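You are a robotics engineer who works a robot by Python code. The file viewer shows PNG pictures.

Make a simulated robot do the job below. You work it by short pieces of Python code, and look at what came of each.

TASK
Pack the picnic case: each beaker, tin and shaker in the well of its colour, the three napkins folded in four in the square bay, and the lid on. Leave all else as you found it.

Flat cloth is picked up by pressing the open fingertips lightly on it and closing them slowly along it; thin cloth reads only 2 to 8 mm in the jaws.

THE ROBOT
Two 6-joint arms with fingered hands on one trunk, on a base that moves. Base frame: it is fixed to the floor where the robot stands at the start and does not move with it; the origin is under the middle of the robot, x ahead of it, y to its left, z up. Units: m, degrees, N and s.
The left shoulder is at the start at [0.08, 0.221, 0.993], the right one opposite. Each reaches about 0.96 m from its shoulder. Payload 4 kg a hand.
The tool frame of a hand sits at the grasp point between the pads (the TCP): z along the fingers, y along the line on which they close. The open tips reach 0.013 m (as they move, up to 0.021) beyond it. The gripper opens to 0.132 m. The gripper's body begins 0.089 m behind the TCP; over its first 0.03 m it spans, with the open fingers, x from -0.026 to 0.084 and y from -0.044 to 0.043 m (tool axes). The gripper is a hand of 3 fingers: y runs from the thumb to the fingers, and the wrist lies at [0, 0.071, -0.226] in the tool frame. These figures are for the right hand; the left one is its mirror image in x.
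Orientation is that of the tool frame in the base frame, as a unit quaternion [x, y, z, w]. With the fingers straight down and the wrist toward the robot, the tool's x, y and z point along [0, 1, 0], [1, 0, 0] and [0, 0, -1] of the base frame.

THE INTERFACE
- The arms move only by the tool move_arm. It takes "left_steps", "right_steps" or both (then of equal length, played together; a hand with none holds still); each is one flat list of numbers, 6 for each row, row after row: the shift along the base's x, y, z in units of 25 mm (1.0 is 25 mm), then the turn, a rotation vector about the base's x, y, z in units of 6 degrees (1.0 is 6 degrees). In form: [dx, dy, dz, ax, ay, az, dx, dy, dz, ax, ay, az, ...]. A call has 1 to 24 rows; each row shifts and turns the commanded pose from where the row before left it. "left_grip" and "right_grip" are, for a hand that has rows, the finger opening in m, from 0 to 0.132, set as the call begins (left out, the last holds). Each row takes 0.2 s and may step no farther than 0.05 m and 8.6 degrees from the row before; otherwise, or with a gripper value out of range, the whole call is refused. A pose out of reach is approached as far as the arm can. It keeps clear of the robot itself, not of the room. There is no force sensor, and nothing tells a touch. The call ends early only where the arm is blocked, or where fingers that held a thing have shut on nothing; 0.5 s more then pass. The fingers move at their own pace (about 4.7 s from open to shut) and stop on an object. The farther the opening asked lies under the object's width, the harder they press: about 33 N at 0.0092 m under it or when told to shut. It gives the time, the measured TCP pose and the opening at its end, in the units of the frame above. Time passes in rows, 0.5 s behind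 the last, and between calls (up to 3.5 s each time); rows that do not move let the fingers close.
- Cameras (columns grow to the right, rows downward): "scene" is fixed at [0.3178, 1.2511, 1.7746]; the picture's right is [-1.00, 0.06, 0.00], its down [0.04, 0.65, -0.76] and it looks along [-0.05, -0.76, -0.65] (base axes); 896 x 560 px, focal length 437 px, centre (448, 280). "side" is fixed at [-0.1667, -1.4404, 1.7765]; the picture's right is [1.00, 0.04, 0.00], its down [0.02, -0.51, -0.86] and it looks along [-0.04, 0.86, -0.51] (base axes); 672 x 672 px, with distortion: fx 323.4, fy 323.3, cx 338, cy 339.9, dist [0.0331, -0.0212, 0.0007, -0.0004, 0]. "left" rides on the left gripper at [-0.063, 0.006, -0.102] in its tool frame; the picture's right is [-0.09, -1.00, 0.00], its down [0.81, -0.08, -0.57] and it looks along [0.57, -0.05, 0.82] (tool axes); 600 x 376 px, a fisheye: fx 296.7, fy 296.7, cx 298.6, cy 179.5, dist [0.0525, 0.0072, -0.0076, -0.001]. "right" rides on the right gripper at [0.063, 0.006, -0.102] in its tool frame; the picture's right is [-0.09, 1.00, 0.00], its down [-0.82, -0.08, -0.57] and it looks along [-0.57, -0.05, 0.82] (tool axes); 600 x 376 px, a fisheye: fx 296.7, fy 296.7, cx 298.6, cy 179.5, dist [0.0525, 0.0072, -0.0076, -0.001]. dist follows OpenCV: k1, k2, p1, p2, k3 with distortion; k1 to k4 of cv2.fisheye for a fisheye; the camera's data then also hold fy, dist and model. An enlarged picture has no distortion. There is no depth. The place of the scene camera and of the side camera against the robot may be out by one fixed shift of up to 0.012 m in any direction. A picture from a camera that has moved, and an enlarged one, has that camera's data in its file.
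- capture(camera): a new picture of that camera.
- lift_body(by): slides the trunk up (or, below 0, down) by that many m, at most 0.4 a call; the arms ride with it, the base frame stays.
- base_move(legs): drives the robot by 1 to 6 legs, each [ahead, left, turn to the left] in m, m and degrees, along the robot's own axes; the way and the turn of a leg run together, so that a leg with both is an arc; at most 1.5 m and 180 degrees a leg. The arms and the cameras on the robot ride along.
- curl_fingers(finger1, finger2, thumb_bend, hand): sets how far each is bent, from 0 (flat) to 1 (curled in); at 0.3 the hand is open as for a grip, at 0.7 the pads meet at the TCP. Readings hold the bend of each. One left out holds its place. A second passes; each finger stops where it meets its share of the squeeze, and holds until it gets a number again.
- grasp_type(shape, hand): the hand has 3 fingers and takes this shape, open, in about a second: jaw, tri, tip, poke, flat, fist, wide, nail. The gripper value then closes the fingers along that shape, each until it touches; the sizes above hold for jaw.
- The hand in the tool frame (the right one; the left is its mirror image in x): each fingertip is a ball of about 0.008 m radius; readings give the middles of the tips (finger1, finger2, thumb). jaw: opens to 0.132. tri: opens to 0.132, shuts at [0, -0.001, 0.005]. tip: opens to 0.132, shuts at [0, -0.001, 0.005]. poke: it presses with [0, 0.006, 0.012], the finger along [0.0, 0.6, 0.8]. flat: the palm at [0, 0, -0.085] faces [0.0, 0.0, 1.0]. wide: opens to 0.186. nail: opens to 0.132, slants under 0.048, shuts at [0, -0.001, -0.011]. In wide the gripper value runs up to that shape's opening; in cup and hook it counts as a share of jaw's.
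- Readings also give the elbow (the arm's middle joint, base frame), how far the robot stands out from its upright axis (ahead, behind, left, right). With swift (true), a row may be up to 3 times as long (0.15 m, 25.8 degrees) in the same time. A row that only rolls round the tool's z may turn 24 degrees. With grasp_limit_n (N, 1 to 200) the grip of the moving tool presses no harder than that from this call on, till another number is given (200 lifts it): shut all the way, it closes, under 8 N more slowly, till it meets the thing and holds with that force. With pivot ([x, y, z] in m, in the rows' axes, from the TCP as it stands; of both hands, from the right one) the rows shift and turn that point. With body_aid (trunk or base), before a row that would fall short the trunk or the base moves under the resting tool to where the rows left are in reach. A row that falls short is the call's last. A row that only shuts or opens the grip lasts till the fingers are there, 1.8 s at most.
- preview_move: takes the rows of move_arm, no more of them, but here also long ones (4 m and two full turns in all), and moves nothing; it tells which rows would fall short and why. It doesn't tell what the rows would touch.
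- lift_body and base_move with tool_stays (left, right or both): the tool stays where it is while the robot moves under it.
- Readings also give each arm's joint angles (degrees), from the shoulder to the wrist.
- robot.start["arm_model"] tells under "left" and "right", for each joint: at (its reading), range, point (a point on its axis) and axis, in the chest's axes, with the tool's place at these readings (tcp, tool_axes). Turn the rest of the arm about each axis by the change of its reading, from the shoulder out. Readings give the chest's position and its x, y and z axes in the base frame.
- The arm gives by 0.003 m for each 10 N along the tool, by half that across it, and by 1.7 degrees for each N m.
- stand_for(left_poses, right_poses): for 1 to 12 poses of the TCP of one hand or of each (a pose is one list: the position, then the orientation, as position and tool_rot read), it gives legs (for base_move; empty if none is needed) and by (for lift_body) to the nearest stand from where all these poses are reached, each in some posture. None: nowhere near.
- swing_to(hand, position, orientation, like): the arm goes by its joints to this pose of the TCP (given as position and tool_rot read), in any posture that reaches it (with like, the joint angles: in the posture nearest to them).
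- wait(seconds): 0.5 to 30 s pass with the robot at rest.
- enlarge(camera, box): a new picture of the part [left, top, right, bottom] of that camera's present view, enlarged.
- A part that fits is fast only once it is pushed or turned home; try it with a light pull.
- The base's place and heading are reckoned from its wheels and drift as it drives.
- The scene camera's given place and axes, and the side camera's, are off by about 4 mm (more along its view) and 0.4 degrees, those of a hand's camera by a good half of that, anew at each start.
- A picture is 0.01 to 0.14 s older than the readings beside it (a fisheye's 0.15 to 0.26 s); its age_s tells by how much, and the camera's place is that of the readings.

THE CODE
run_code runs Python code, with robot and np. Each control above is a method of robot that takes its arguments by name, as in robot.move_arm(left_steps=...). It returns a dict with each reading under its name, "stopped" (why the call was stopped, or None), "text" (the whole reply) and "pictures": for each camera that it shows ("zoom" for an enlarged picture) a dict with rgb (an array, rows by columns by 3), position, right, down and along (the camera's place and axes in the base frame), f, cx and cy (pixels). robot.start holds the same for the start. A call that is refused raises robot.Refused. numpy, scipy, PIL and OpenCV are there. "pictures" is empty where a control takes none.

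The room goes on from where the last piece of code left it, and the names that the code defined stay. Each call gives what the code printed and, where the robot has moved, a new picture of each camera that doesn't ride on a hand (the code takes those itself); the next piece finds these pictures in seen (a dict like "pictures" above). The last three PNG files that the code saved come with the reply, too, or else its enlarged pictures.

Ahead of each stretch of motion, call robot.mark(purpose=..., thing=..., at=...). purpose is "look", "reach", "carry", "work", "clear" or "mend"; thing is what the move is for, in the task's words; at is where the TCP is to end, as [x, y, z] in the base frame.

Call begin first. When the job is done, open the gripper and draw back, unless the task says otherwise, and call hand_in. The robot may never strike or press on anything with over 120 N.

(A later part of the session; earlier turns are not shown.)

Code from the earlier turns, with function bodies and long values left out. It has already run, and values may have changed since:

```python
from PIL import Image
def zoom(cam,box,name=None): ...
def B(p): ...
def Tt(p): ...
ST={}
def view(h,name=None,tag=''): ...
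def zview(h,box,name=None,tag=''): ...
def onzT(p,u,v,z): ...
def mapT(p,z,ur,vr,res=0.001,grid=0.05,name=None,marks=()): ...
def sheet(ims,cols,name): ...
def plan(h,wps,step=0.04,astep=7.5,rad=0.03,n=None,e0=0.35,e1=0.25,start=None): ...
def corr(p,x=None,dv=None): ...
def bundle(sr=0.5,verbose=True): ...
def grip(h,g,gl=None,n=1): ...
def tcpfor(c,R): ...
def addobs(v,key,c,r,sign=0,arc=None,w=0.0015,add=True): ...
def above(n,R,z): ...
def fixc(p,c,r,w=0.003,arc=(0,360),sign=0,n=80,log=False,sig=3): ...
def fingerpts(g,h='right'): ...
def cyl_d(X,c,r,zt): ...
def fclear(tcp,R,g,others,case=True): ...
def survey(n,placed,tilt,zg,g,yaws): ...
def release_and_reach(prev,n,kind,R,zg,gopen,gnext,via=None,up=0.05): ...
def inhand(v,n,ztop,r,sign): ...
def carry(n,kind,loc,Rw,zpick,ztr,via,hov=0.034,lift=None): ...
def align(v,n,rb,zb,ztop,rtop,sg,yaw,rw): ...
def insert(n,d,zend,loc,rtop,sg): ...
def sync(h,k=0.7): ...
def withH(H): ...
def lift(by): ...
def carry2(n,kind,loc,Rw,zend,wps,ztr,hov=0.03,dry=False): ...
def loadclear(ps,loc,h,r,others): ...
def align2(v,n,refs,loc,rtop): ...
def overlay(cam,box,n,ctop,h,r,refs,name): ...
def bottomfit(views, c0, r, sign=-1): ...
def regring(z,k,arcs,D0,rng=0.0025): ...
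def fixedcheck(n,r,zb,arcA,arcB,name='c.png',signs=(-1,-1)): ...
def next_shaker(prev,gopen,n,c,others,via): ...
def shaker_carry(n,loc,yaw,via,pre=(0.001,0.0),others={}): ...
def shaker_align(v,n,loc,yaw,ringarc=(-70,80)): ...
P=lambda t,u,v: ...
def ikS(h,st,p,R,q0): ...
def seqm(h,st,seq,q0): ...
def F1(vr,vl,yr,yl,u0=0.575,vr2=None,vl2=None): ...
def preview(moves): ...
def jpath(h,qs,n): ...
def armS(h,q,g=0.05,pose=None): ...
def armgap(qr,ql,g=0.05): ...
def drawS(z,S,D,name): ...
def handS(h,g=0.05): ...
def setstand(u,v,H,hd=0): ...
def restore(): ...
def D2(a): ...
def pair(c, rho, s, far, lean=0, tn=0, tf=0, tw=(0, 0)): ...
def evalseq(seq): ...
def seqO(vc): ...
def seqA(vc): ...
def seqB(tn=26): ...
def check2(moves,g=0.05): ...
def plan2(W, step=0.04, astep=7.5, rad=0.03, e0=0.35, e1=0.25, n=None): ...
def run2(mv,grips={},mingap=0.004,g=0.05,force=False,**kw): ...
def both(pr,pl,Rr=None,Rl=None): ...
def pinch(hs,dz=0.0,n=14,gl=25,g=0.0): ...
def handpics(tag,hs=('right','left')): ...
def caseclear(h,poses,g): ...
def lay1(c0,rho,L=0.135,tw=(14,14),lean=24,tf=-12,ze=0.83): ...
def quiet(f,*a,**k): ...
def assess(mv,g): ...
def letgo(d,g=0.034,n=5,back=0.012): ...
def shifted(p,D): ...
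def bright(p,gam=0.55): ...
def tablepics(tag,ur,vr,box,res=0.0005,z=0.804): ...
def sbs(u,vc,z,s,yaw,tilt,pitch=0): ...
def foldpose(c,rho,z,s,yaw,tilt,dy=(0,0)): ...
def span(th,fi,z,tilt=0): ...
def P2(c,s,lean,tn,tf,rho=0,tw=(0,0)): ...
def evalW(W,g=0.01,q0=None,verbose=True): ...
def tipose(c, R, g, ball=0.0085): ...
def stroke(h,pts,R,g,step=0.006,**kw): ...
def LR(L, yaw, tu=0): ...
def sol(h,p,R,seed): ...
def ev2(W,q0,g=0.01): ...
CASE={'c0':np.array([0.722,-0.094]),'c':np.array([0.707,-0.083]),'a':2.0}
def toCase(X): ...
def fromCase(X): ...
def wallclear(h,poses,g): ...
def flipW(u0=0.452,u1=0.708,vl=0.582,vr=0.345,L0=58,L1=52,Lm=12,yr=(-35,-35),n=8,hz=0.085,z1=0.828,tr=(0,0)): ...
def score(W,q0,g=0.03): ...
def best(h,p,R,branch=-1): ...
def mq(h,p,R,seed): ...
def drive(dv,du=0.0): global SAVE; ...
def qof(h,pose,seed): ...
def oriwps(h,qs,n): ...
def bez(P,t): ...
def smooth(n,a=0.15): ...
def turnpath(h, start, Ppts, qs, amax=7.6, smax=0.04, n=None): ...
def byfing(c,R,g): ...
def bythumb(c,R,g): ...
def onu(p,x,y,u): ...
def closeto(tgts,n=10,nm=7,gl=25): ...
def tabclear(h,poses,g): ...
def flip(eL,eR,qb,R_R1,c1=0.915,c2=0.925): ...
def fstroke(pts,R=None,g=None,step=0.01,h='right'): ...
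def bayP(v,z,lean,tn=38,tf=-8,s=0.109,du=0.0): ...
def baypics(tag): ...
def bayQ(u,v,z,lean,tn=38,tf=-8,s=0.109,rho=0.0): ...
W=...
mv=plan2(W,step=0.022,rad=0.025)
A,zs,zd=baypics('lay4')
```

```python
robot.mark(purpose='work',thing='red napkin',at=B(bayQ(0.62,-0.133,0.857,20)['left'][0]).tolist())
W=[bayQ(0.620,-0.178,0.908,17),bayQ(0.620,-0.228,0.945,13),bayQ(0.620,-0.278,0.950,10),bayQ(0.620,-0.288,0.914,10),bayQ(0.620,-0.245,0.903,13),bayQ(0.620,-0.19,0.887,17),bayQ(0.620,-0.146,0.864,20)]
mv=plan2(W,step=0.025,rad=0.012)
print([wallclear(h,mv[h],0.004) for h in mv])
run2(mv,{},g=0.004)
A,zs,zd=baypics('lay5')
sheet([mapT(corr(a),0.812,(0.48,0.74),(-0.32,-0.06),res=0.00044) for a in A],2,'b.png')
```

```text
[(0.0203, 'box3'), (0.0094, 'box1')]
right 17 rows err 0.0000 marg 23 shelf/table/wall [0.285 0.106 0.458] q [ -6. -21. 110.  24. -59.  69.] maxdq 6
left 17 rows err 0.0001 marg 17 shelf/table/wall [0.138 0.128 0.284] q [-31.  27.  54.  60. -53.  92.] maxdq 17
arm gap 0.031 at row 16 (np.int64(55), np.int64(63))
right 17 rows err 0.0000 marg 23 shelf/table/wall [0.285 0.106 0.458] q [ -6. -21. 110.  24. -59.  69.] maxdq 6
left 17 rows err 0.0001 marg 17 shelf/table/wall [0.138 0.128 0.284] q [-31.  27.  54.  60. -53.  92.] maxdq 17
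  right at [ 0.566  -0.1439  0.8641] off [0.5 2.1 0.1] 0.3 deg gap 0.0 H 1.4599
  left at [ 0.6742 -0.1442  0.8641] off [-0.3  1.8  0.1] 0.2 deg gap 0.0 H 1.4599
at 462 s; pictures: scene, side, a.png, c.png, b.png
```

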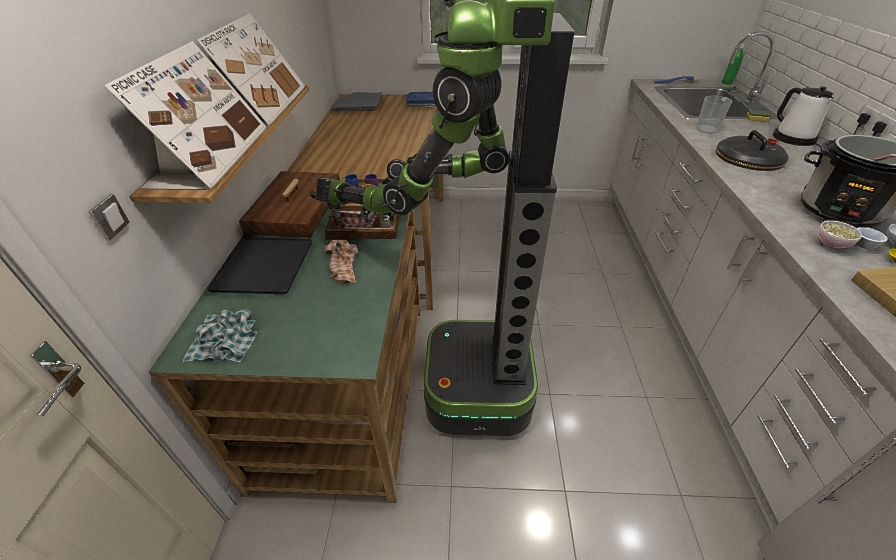

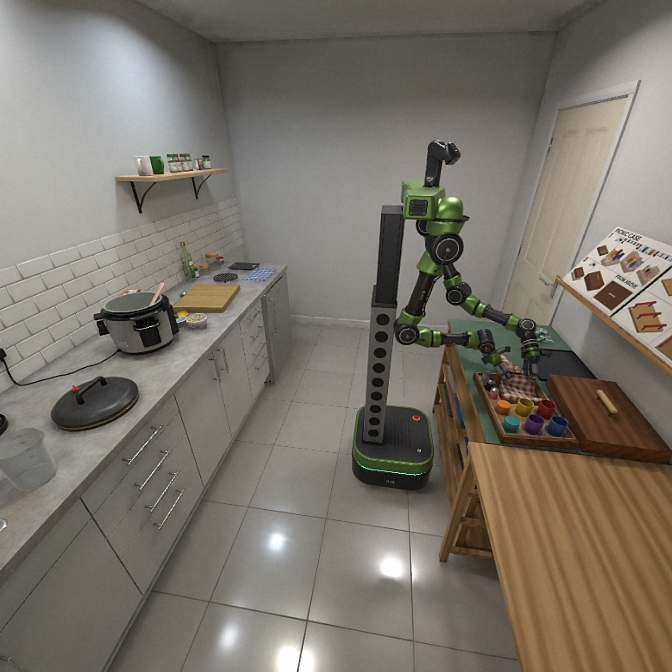

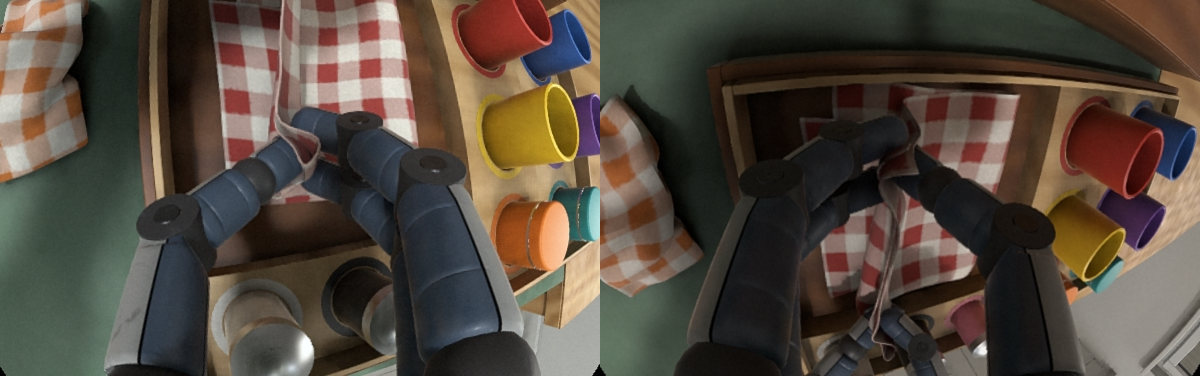

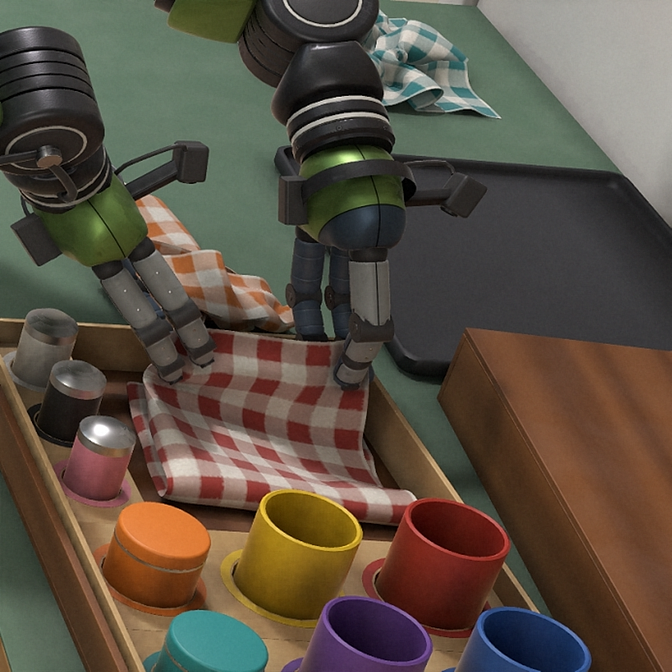

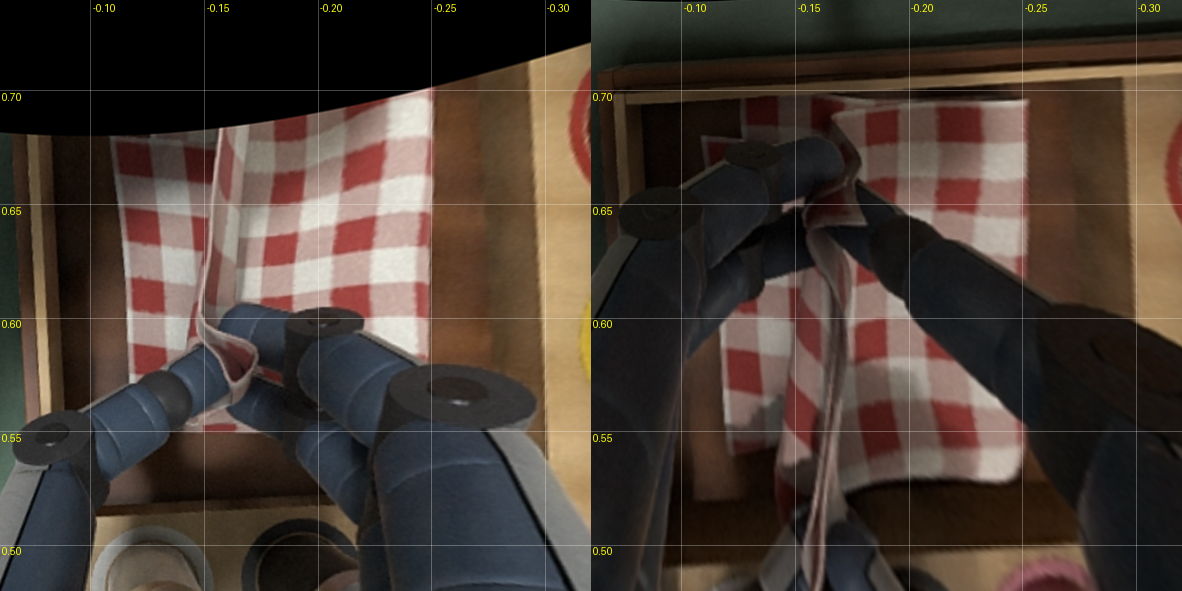

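```python
for lean in (0,10,20,30):
    print(lean,[(v,z,min(wallclear(h,[bayQ(0.615,v,z,lean,tf=-4)[h]],0.014) for h in ('right','left'))) for v in (-0.122,-0.130) for z in (0.842,0.85,0.858)])
```

```text
0 [(-0.122, 0.842, (-0.0055, 'box3')), (-0.122, 0.85, (0.0004, 'box3')), (-0.122, 0.858, (0.0064, 'box3')), (-0.13, 0.842, (-0.0002, 'box3')), (-0.13, 0.85, (0.0058, 'box3')), (-0.13, 0.858, (0.0103, 'box1'))]
10 [(-0.122, 0.842, (-0.0081, 'box3')), (-0.122, 0.85, (-0.0026, 'box3')), (-0.122, 0.858, (0.0041, 'box3')), (-0.13, 0.842, (-0.0047, 'box3')), (-0.13, 0.85, (0.0016, 'box3')), (-0.13, 0.858, (0.0084, 'box3'))]
20 [(-0.122, 0.842, (-0.0112, 'box3')), (-0.122, 0.85, (-0.0059, 'box3')), (-0.122, 0.858, (0.001, 'box3')), (-0.13, 0.842, (-0.0106, 'box3')), (-0.13, 0.85, (-0.0028, 'box3')), (-0.13, 0.858, (0.0041, 'box3'))]
30 [(-0.122, 0.842, (-0.0115, 'box3')), (-0.122, 0.85, (-0.0102, 'box3')), (-0.122, 0.858, (-0.0022, 'box3')), (-0.13, 0.842, (-0.012, 'box3')), (-0.13, 0.85, (-0.0087, 'box3')), (-0.13, 0.858, (-0.0008, 'box3'))]
at 462 s; pictures: none, as the robot has not moved
```

```python
mv=plan2([bayQ(0.615,-0.127,0.858,16,tf=-4)],step=0.01)
run2(mv,{},g=0.004)
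robot.mark(purpose='clear',thing='red napkin',at=B(bayQ(0.615,-0.08,0.93,16)['left'][0]).tolist())
grip(['right','left'],0.016,n=2)
mv=plan2([bayQ(0.615,-0.108,0.874,16,tf=-4),bayQ(0.615,-0.085,0.935,14,tf=-4)],step=0.02,rad=0.01)
print([wallclear(h,mv[h],0.016) for h in mv])
run2(mv,{},g=0.016)
A,zs,zd=baypics('lay6')
sheet([mapT(corr(a),0.812,(0.48,0.74),(-0.32,-0.06),res=0.00044) for a in A],2,'b.png')
```

```text
right 5 rows err 0.0001 marg 37 shelf/table/wall [0.325 0.102 0.458] q [ -7. -21. 110.  27. -57.  70.] maxdq 1
left 5 rows err 0.0001 marg 51 shelf/table/wall [0.163 0.125 0.281] q [-29.  28.  53.  56. -58.  97.] maxdq 1
arm gap 0.033 at row 0 (np.int64(55), np.int64(63))
right 5 rows err 0.0001 marg 37 shelf/table/wall [0.325 0.102 0.458] q [ -7. -21. 110.  27. -57.  70.] maxdq 1
left 5 rows err 0.0001 marg 51 shelf/table/wall [0.163 0.125 0.281] q [-29.  28.  53.  56. -58.  97.] maxdq 1
  right at [ 0.5608 -0.1253  0.8579] off [ 0.3  1.7 -0.1] 0.2 deg gap 0.0 H 1.4599
  left at [ 0.6691 -0.1262  0.8584] off [-0.4  0.8  0.4] 0.2 deg gap 0.0 H 1.4599
  right gap 0.0169 [[0.0111, 0.0159, 0.0049], [-0.0121, 0.0159, 0.0042], [-0.0003, -0.0168, 0.0039]] off [0.1 1.6 0. ]
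  left gap 0.0165 [[-0.0117, 0.0171, 0.0054], [0.0115, 0.0162, 0.0047], [0.0, -0.0178, 0.0045]] off [-0.3  1.   0.4]
[(0.006, 'box3'), (0.0078, 'box3')]
right 7 rows err 0.0001 marg 25 shelf/table/wall [0.295 0.108 0.463] q [-15. -21. 122.  22. -65.  85.] maxdq 4
left 7 rows err 0.0001 marg 44 shelf/table/wall [0.135 0.131 0.281] q [-26.  23.  75.  48. -71. 110.] maxdq 5
arm gap 0.040 at row 2 (np.int64(55), np.int64(63))
right 7 rows err 0.0001 marg 25 shelf/table/wall [0.295 0.108 0.463] q [-15. -21. 122.  22. -65.  85.] maxdq 4
left 7 rows err 0.0001 marg 44 shelf/table/wall [0.135 0.131 0.281] q [-26.  23.  75.  48. -71. 110.] maxdq 5
  right at [ 0.5607 -0.0831  0.9352] off [0.2 1.9 0.2] 0.1 deg gap 0.0169 H 1.4599
  left at [ 0.6689 -0.0837  0.9354] off [-0.6  1.3  0.4] 0.3 deg gap 0.0161 H 1.4599
at 466 s; pictures: scene, side, a.png, c.png, b.png
```

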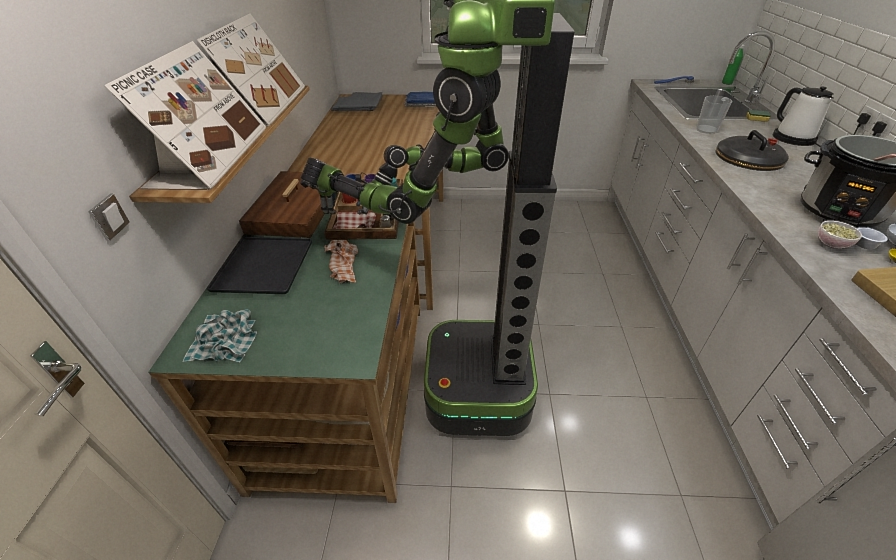

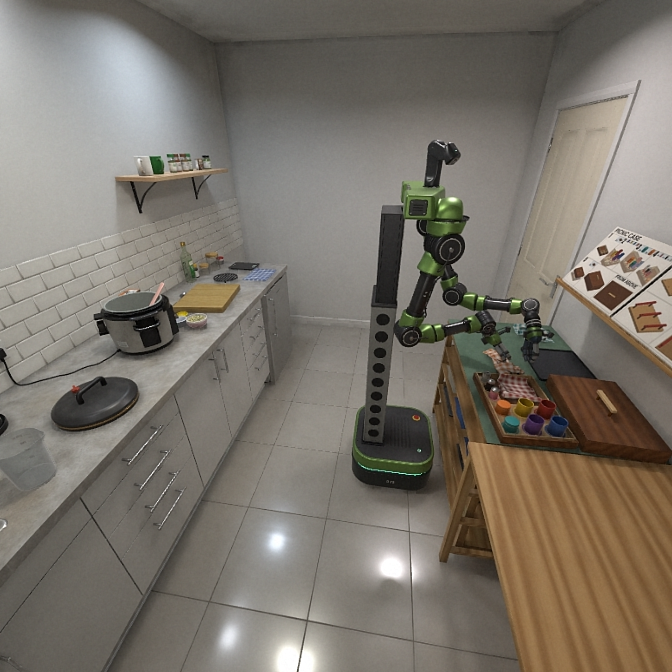

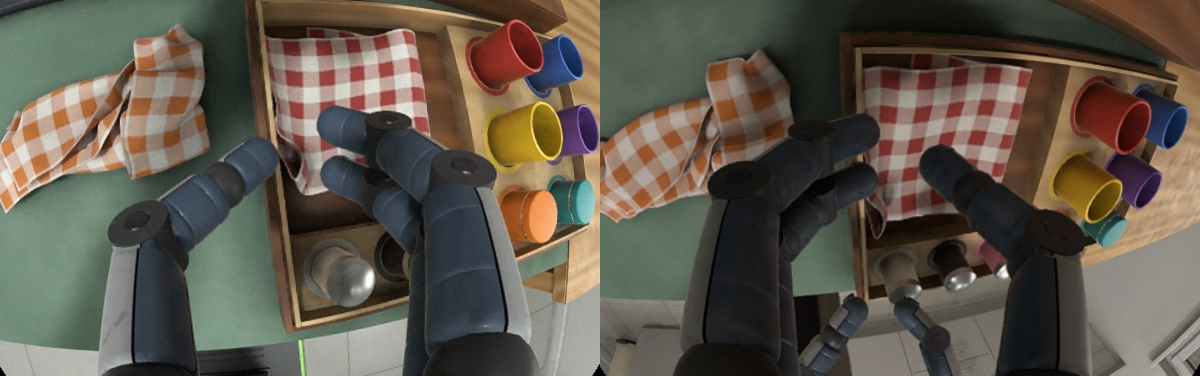

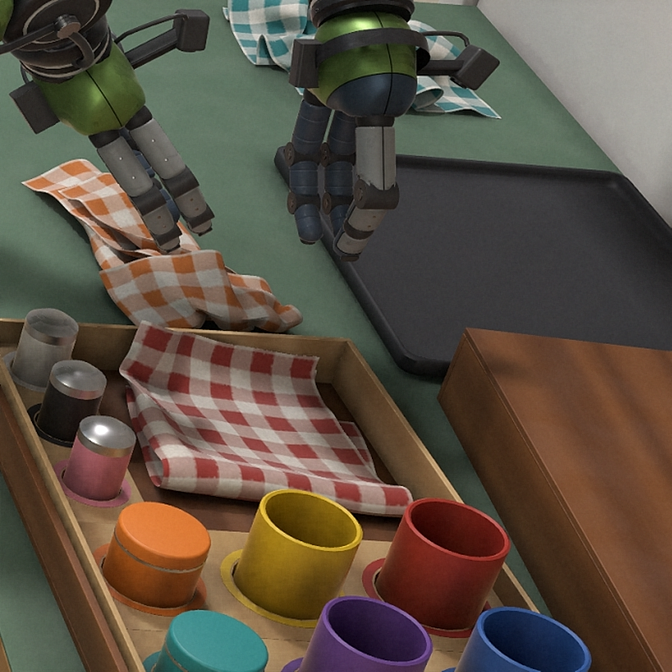

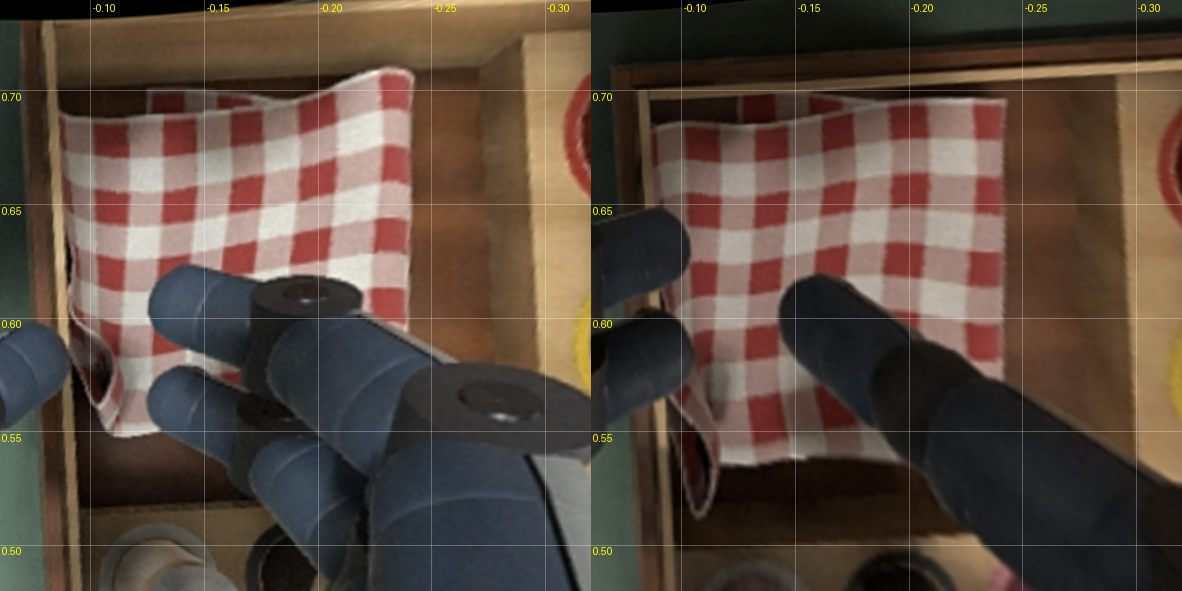

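```python
def strokeP(v,z,lean=22,tn=24,tf=-2,uR=0.568,uL=0.668,g=0.016):
    w=P2([0.6,v,z],0.1,lean,tn,tf)
    return {'right':bythumb([uR,v,z],w['right'][1],g),'left':byfing([uL,v,z],w['left'][1],g)}
q0={h:np.array(ST[h+'_joint angles']) for h in ('right','left')}
for tn,tf in ((24,-2),(20,2),(28,0)):
    W=[strokeP(-0.215,0.815,22,tn,tf),strokeP(-0.252,0.815,22,tn,tf)]
    ev2(W,q0,0.016); print([(wallclear('right',[w['right']],0.016),wallclear('left',[w['left']],0.016)) for w in W])
    for h in ('right','left'):
        p,R=W[0][h]; print(h,[(p+R@np.array(t)).round(4).tolist() for t in ST[h+'_fingertips']])
z1=zview('right',[230,10,450,230],'a.png'); z2=zview('left',[230,30,450,250],'b.png')
```

```text
r e0.000 m41 [8, -13, 102, 23, -74, 66] c[0.32, 0.08, 0.43] l e0.026 m5 [-36, 49, 7, 82, -43, 67] c[0.18, 0.1, 0.29] gap -0.003 55 61
r e0.000 m38 [15, -12, 101, 24, -77, 59] c[0.32, 0.08, 0.43] l e0.046 m5 [-39, 50, 7, 81, -39, 70] c[0.18, 0.11, 0.3] gap -0.001 56 61
[((0.0147, 'black'), (0.0115, 'box1')), ((-0.0058, 'box5'), (-0.0069, 'box5'))]
right [[0.5785, -0.2437, 0.8306], [0.557, -0.247, 0.8224], [0.5677, -0.2147, 0.8149]]
left [[0.6797, -0.2144, 0.8148], [0.6565, -0.2153, 0.815], [0.6674, -0.2455, 0.8286]]
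r e0.000 m37 [8, -11, 101, 21, -77, 70] c[0.32, 0.08, 0.42] l e0.035 m5 [-35, 50, 7, 79, -46, 72] c[0.17, 0.11, 0.29] gap -0.004 56 61
r e0.000 m34 [14, -10, 100, 23, -80, 64] c[0.31, 0.08, 0.42] l e0.055 m5 [-38, 51, 7, 78, -42, 75] c[0.17, 0.11, 0.29] gap -0.000 56 61
[((0.0199, 'pink'), (0.0085, 'box1')), ((-0.0051, 'box5'), (-0.0069, 'box5'))]
right [[0.5787, -0.2439, 0.8299], [0.5567, -0.2467, 0.8231], [0.5677, -0.2147, 0.8149]]
left [[0.6797, -0.2147, 0.814], [0.6565, -0.215, 0.8158], [0.6674, -0.2455, 0.8286]]
r e0.000 m44 [9, -15, 103, 25, -70, 61] c[0.33, 0.08, 0.44] l e0.030 m5 [-36, 49, 7, 80, -45, 70] c[0.17, 0.1, 0.29] gap 0.008 55 61
r e0.000 m41 [17, -14, 102, 27, -74, 55] c[0.33, 0.08, 0.44] l e0.050 m5 [-38, 50, 7, 80, -40, 73] c[0.17, 0.11, 0.3] gap 0.009 55 61
[((0.0086, 'black'), (0.0102, 'box1')), ((-0.0064, 'box5'), (-0.0069, 'box5'))]
right [[0.5782, -0.2434, 0.8312], [0.5574, -0.2472, 0.8217], [0.5677, -0.2147, 0.8148]]
left [[0.6797, -0.2146, 0.8144], [0.6565, -0.2152, 0.8154], [0.6674, -0.2455, 0.8286]]
at 466 s; pictures: a.png, b.png
```

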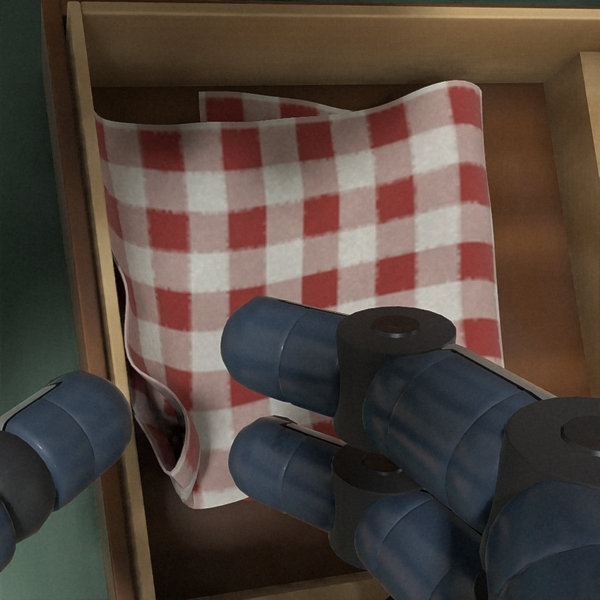

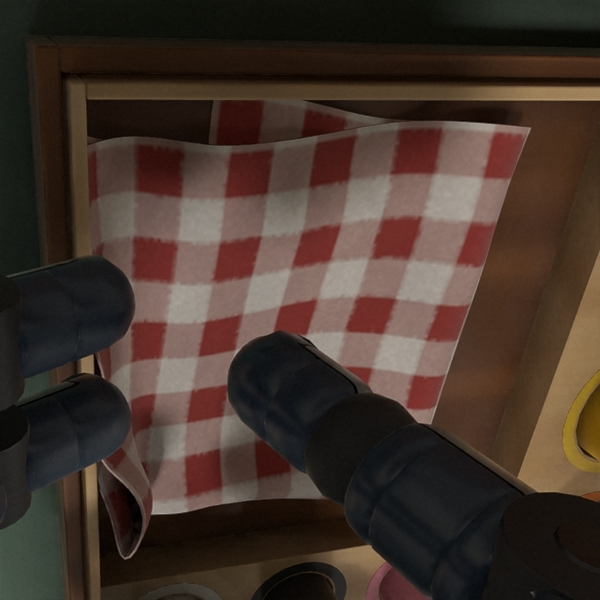

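```python
cu,cv=Tt(ST['chest position'])[:2]
for H in (1.41,):
  setstand(cu,cv,H,0.6)
  for lean,tn,tf in ((32,30,0),(40,30,0),(46,30,0)):
    W=[strokeP(-0.212,0.815,lean,tn,tf,g=0.013),strokeP(-0.249,0.815,lean,tn,tf,g=0.013)]
    ev2(W,q0,0.013); print(lean,[(wallclear('right',[w['right']],0.013),wallclear('left',[w['left']],0.013)) for w in W])
restore()
```

```text
r e0.000 m35 [1, -18, 112, 12, -72, 70] c[0.34, 0.07, 0.44] l e0.000 m20 [-33, 43, 22, 86, -54, 72] c[0.18, 0.08, 0.28] gap 0.024 55 63
r e0.000 m35 [9, -17, 111, 15, -74, 62] c[0.34, 0.07, 0.44] l e0.014 m20 [-36, 44, 22, 86, -50, 73] c[0.19, 0.09, 0.28] gap 0.016 55 61
32 [((0.0048, 'black'), (0.0084, 'box1')), ((-0.003, 'black'), (0.0019, 'box5'))]
r e0.000 m36 [-5, -17, 110, 2, -70, 76] c[0.34, 0.06, 0.44] l e0.004 m26 [-31, 38, 28, 93, -58, 68] c[0.2, 0.08, 0.28] gap 0.018 55 61
r e0.000 m36 [3, -17, 111, 5, -71, 68] c[0.34, 0.06, 0.44] l e0.018 m26 [-34, 39, 28, 95, -54, 68] c[0.2, 0.09, 0.29] gap 0.011 55 61
40 [((-0.0056, 'white'), (0.008, 'box1')), ((-0.0105, 'black'), (0.0055, 'box5'))]
r e0.000 m38 [-10, -17, 109, -6, -70, 80] c[0.35, 0.05, 0.44] l e0.013 m17 [-30, 40, 19, 102, -62, 57] c[0.21, 0.07, 0.28] gap 0.017 55 61
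r e0.000 m37 [-2, -17, 109, -3, -70, 72] c[0.35, 0.05, 0.44] l e0.027 m17 [-33, 41, 19, 104, -59, 57] c[0.21, 0.08, 0.29] gap 0.011 55 61
46 [((-0.0127, 'white'), (0.0075, 'box1')), ((-0.0143, 'black'), (0.0085, 'box5'))]
at 466 s; pictures: none, as the robot has not moved
```

```python
z1=zview('right',[0,20,220,240],'a.png'); zs=zoom('scene',[315,235,375,290],'b.png'); zd=zoom('side',[478,340,530,385],'c.png')
for lean,tn in ((32,10),(32,20),(38,15)):
    R=P2([0.6,0,0],0.1,lean,tn,0)['right'][1]
    W=[bythumb([0.618,v,0.815],R,0.013) for v in (-0.212,-0.249)]
    print(lean,tn,[wallclear('right',[w],0.013) for w in W],[mq('right',*w,q0['right'])[0] for w in W])
```

```text
32 10 [(0.0391, 'box5'), (0.0024, 'box5')] [32, 31]
32 20 [(0.0376, 'box5'), (0.0012, 'box5')] [40, 39]
38 15 [(0.0403, 'box5'), (0.0037, 'box5')] [37, 37]
at 466 s; pictures: a.png, b.png, c.png
```

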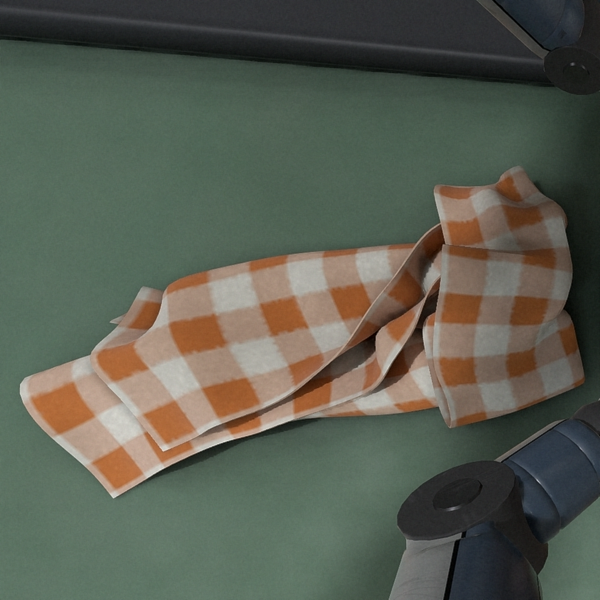

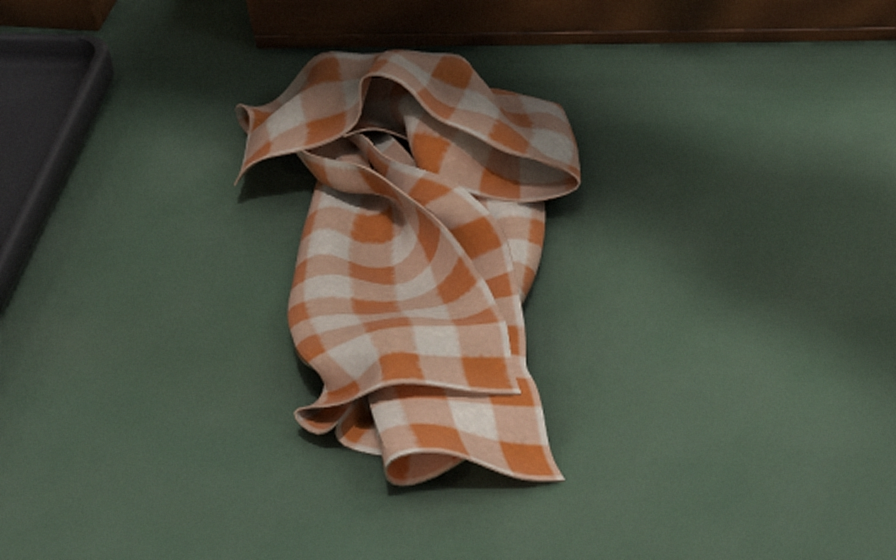

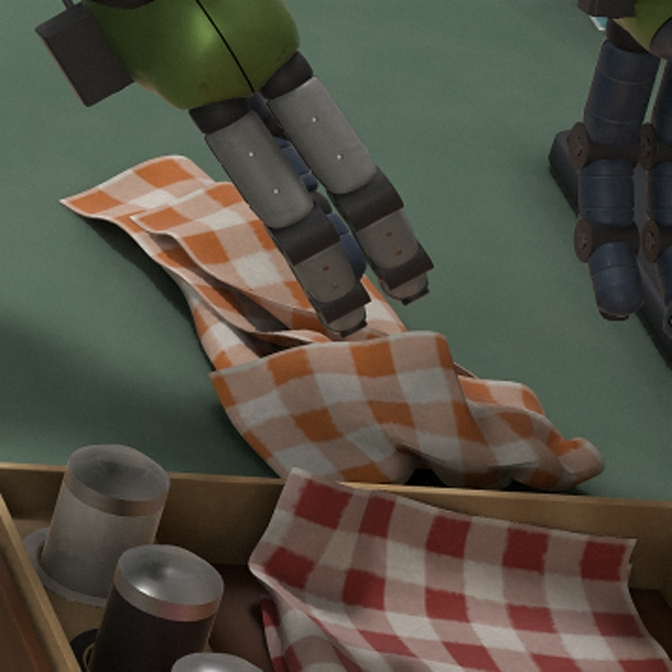

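```python
R_K=P2([0.6,0,0],0.1,36,15,0)['right'][1]; GK=0.016
pl=plan('left',[(np.array([0.68,0.02,0.96]),LR(14,95,0)),(np.array([0.64,0.25,0.94]),LR(12,105,0))],step=0.04,rad=0.05)
pr=plan('right',[bythumb([0.575,-0.13,0.925],P2([0.6,0,0],0.1,22,30,0)['right'][1],GK),bythumb([0.615,-0.21,0.87],R_K,GK),bythumb([0.618,-0.212,0.8175],R_K,GK)],step=0.025,rad=0.03,n=len(pl)+2)
print(wallclear('right',pr,GK),wallclear('left',pl,0.04))
robot.mark(purpose='mend',thing='red napkin',at=B(pr[-1][0]).tolist())
run2({'right':pr,'left':pl},{'left':0.04},g=0.03)
print(ST['right_fingertips'])
A=[view(h,None,'st') for h in ('right','left')]; sheet([Image.fromarray(a['rgb']) for a in A],2,'a.png'); zview('right',[190,40,410,260],'b.png'); zd=zoom('side',[480,350,560,425],'c.png')
```

```text
(0.0377, 'box5') (0.0827, 'box3')
right 13 rows err 0.0001 marg 25 shelf/table/wall [0.245 0.077 0.356] q [ -3.  -1.  91.   4. -79.  84.] maxdq 5
left 13 rows err 0.0000 marg 16 shelf/table/wall [0.117 0.208 0.268] q [ 12.  11.  93.  53. -99. 105.] maxdq 5
arm gap 0.043 at row 0 (np.int64(55), np.int64(63))
right 13 rows err 0.0001 marg 25 shelf/table/wall [0.245 0.077 0.356] q [ -3.  -1.  91.   4. -79.  84.] maxdq 5
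left 13 rows err 0.0000 marg 16 shelf/table/wall [0.117 0.208 0.268] q [ 12.  11.  93.  53. -99. 105.] maxdq 5
  right at [ 0.6172 -0.221   0.8311] off [0.2 2.1 0.8] 0.3 deg gap 0.0154 H 1.46
  left at [0.6393 0.252  0.9408] off [-0.7  2.   0.8] 0.1 deg gap 0.0392 H 1.46
[[0.0111, 0.0159, 0.0049], [-0.0121, 0.0159, 0.0042], [0.0001, -0.0169, 0.0041]]
at 471 s; pictures: scene, side, a.png, b.png, c.png
```

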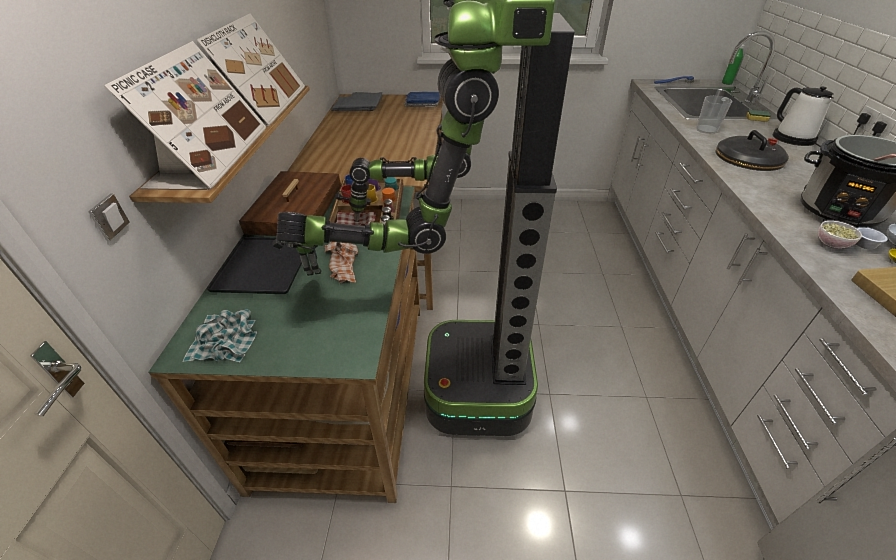

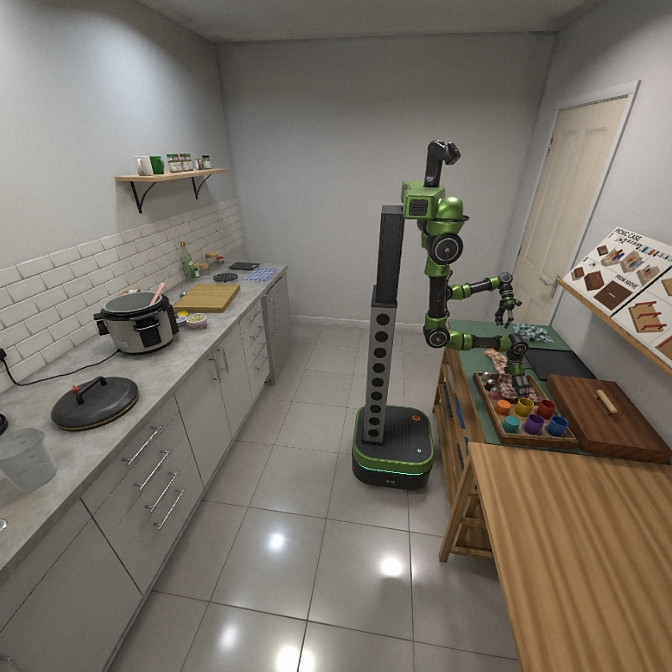

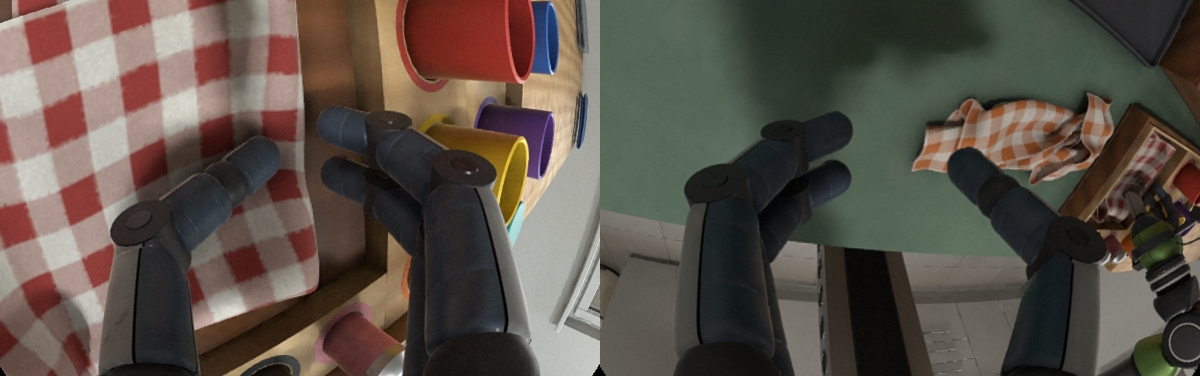

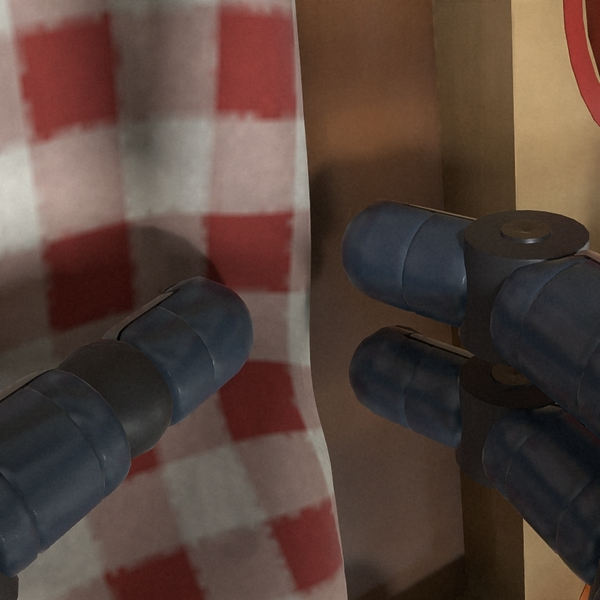

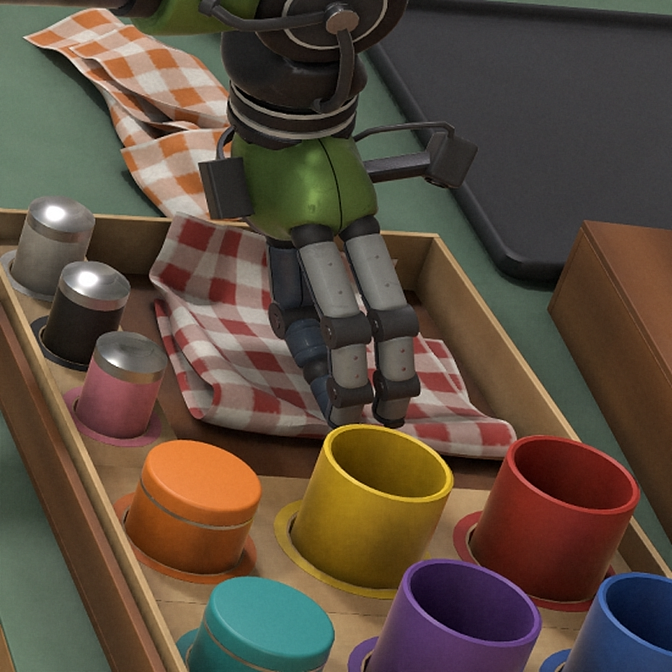

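```python
R_K2=P2([0.6,0,0],0.1,27,15,0)['right'][1]
print([wallclear('right',[bythumb([0.618,v,0.8145],R_K2,GK)],GK) for v in (-0.24,-0.245,-0.25)])
pr=plan('right',[bythumb([0.618,-0.212,0.8145],R_K2,GK),bythumb([0.619,-0.232,0.8145],R_K2,GK)],step=0.008,rad=0.001)
run2({'right':pr},{},g=0.03); print(ST['right_fingertips'])
A=[view(h,None,'st') for h in ('right','left')]; sheet([Image.fromarray(a['rgb']) for a in A],2,'a.png'); zs=zoom('scene',[320,195,400,245],'b.png'); zd=zoom('side',[480,350,560,425],'c.png')
```

```text
[(0.0067, 'box5'), (0.0021, 'box5'), (-0.0029, 'box5')]
right 6 rows err 0.0001 marg 34 shelf/table/wall [0.25  0.079 0.355] q [  6.  -1.  91.  15. -81.  75.] maxdq 6
arm gap 0.320 at row 0 (np.int64(69), np.int64(39))
right 6 rows err 0.0001 marg 34 shelf/table/wall [0.25  0.079 0.355] q [  6.  -1.  91.  15. -81.  75.] maxdq 6
  right at [ 0.6194 -0.2415  0.8286] off [1.5 3.5 3.2] 0.3 deg gap 0.0165 H 1.4599
[[0.0111, 0.0159, 0.0049], [-0.0121, 0.0159, 0.0042], [-0.0007, -0.0167, 0.004]]
at 472 s; pictures: scene, side, a.png, b.png, c.png
```

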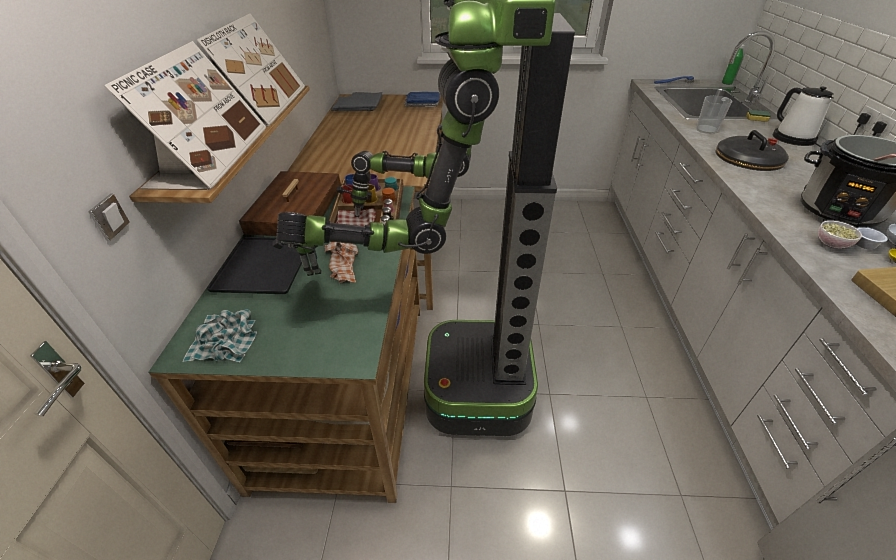

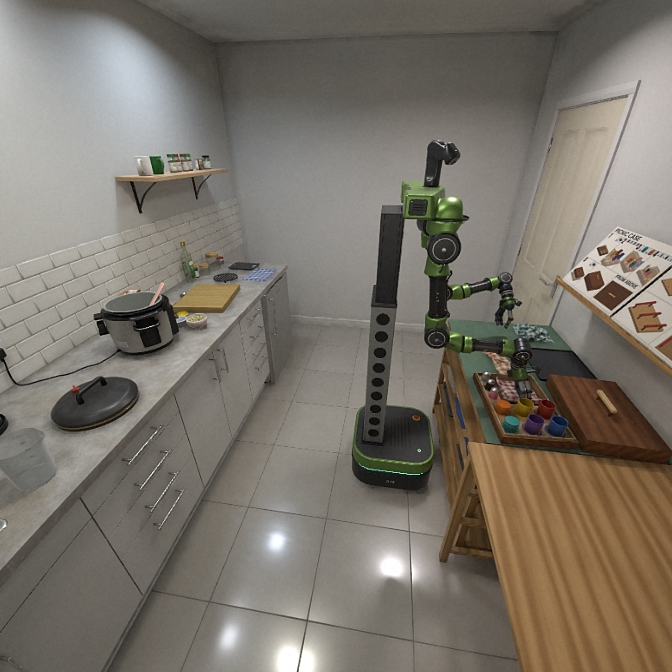

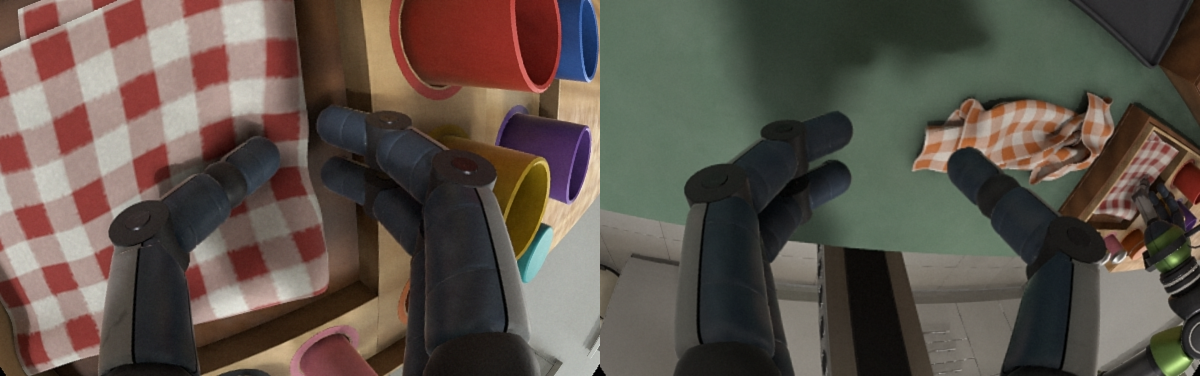

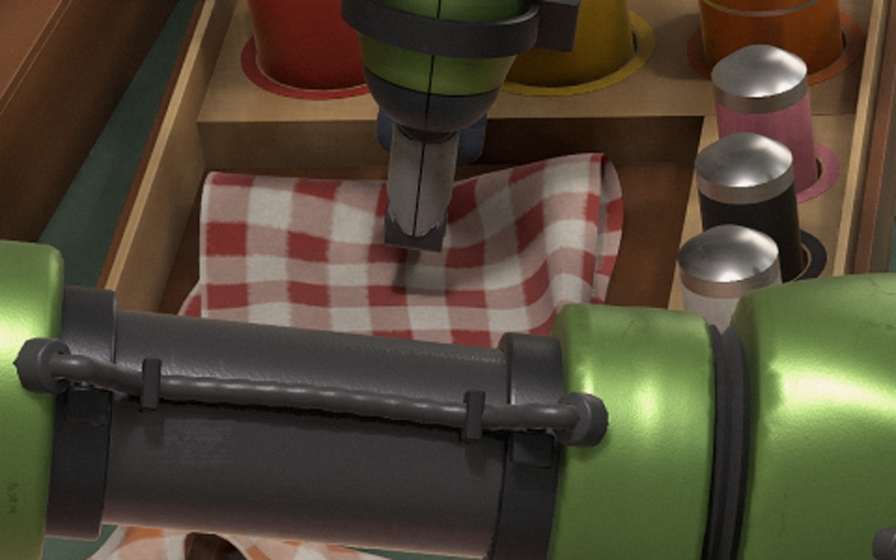

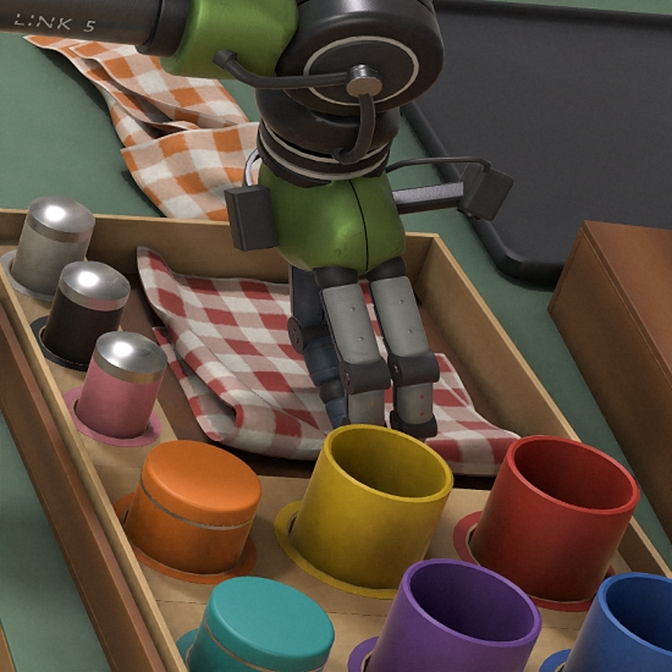

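```python
robot.mark(purpose='clear',thing='red napkin',at=B(np.array([0.585,-0.15,0.93])).tolist())
pr=plan('right',[bythumb([0.618,-0.228,0.85],R_K2,GK),(np.array([0.585,-0.16,0.93]),LR(8,-90,12))],step=0.03,rad=0.02)
run2({'right':pr},{'right':0.04},g=0.04)
a=view('right','a.png','red'); mapT(corr(a),0.809,(0.48,0.74),(-0.32,-0.06),res=0.00036,name='b.png'); zd=zoom('side',[480,350,560,425],'c.png')
```

```text
right 7 rows err 0.0000 marg 16 shelf/table/wall [0.225 0.095 0.356] q [  4.  -3. 112.  33. -99.  89.] maxdq 6
arm gap 0.301 at row 6 (np.int64(39), np.int64(38))
right 7 rows err 0.0000 marg 16 shelf/table/wall [0.225 0.095 0.356] q [  4.  -3. 112.  33. -99.  89.] maxdq 6
  right at [ 0.5858 -0.1583  0.9298] off [ 0.8  1.7 -0.2] 0.3 deg gap 0.0396 H 1.4599
at 474 s; pictures: scene, side, a.png, b.png, c.png
```

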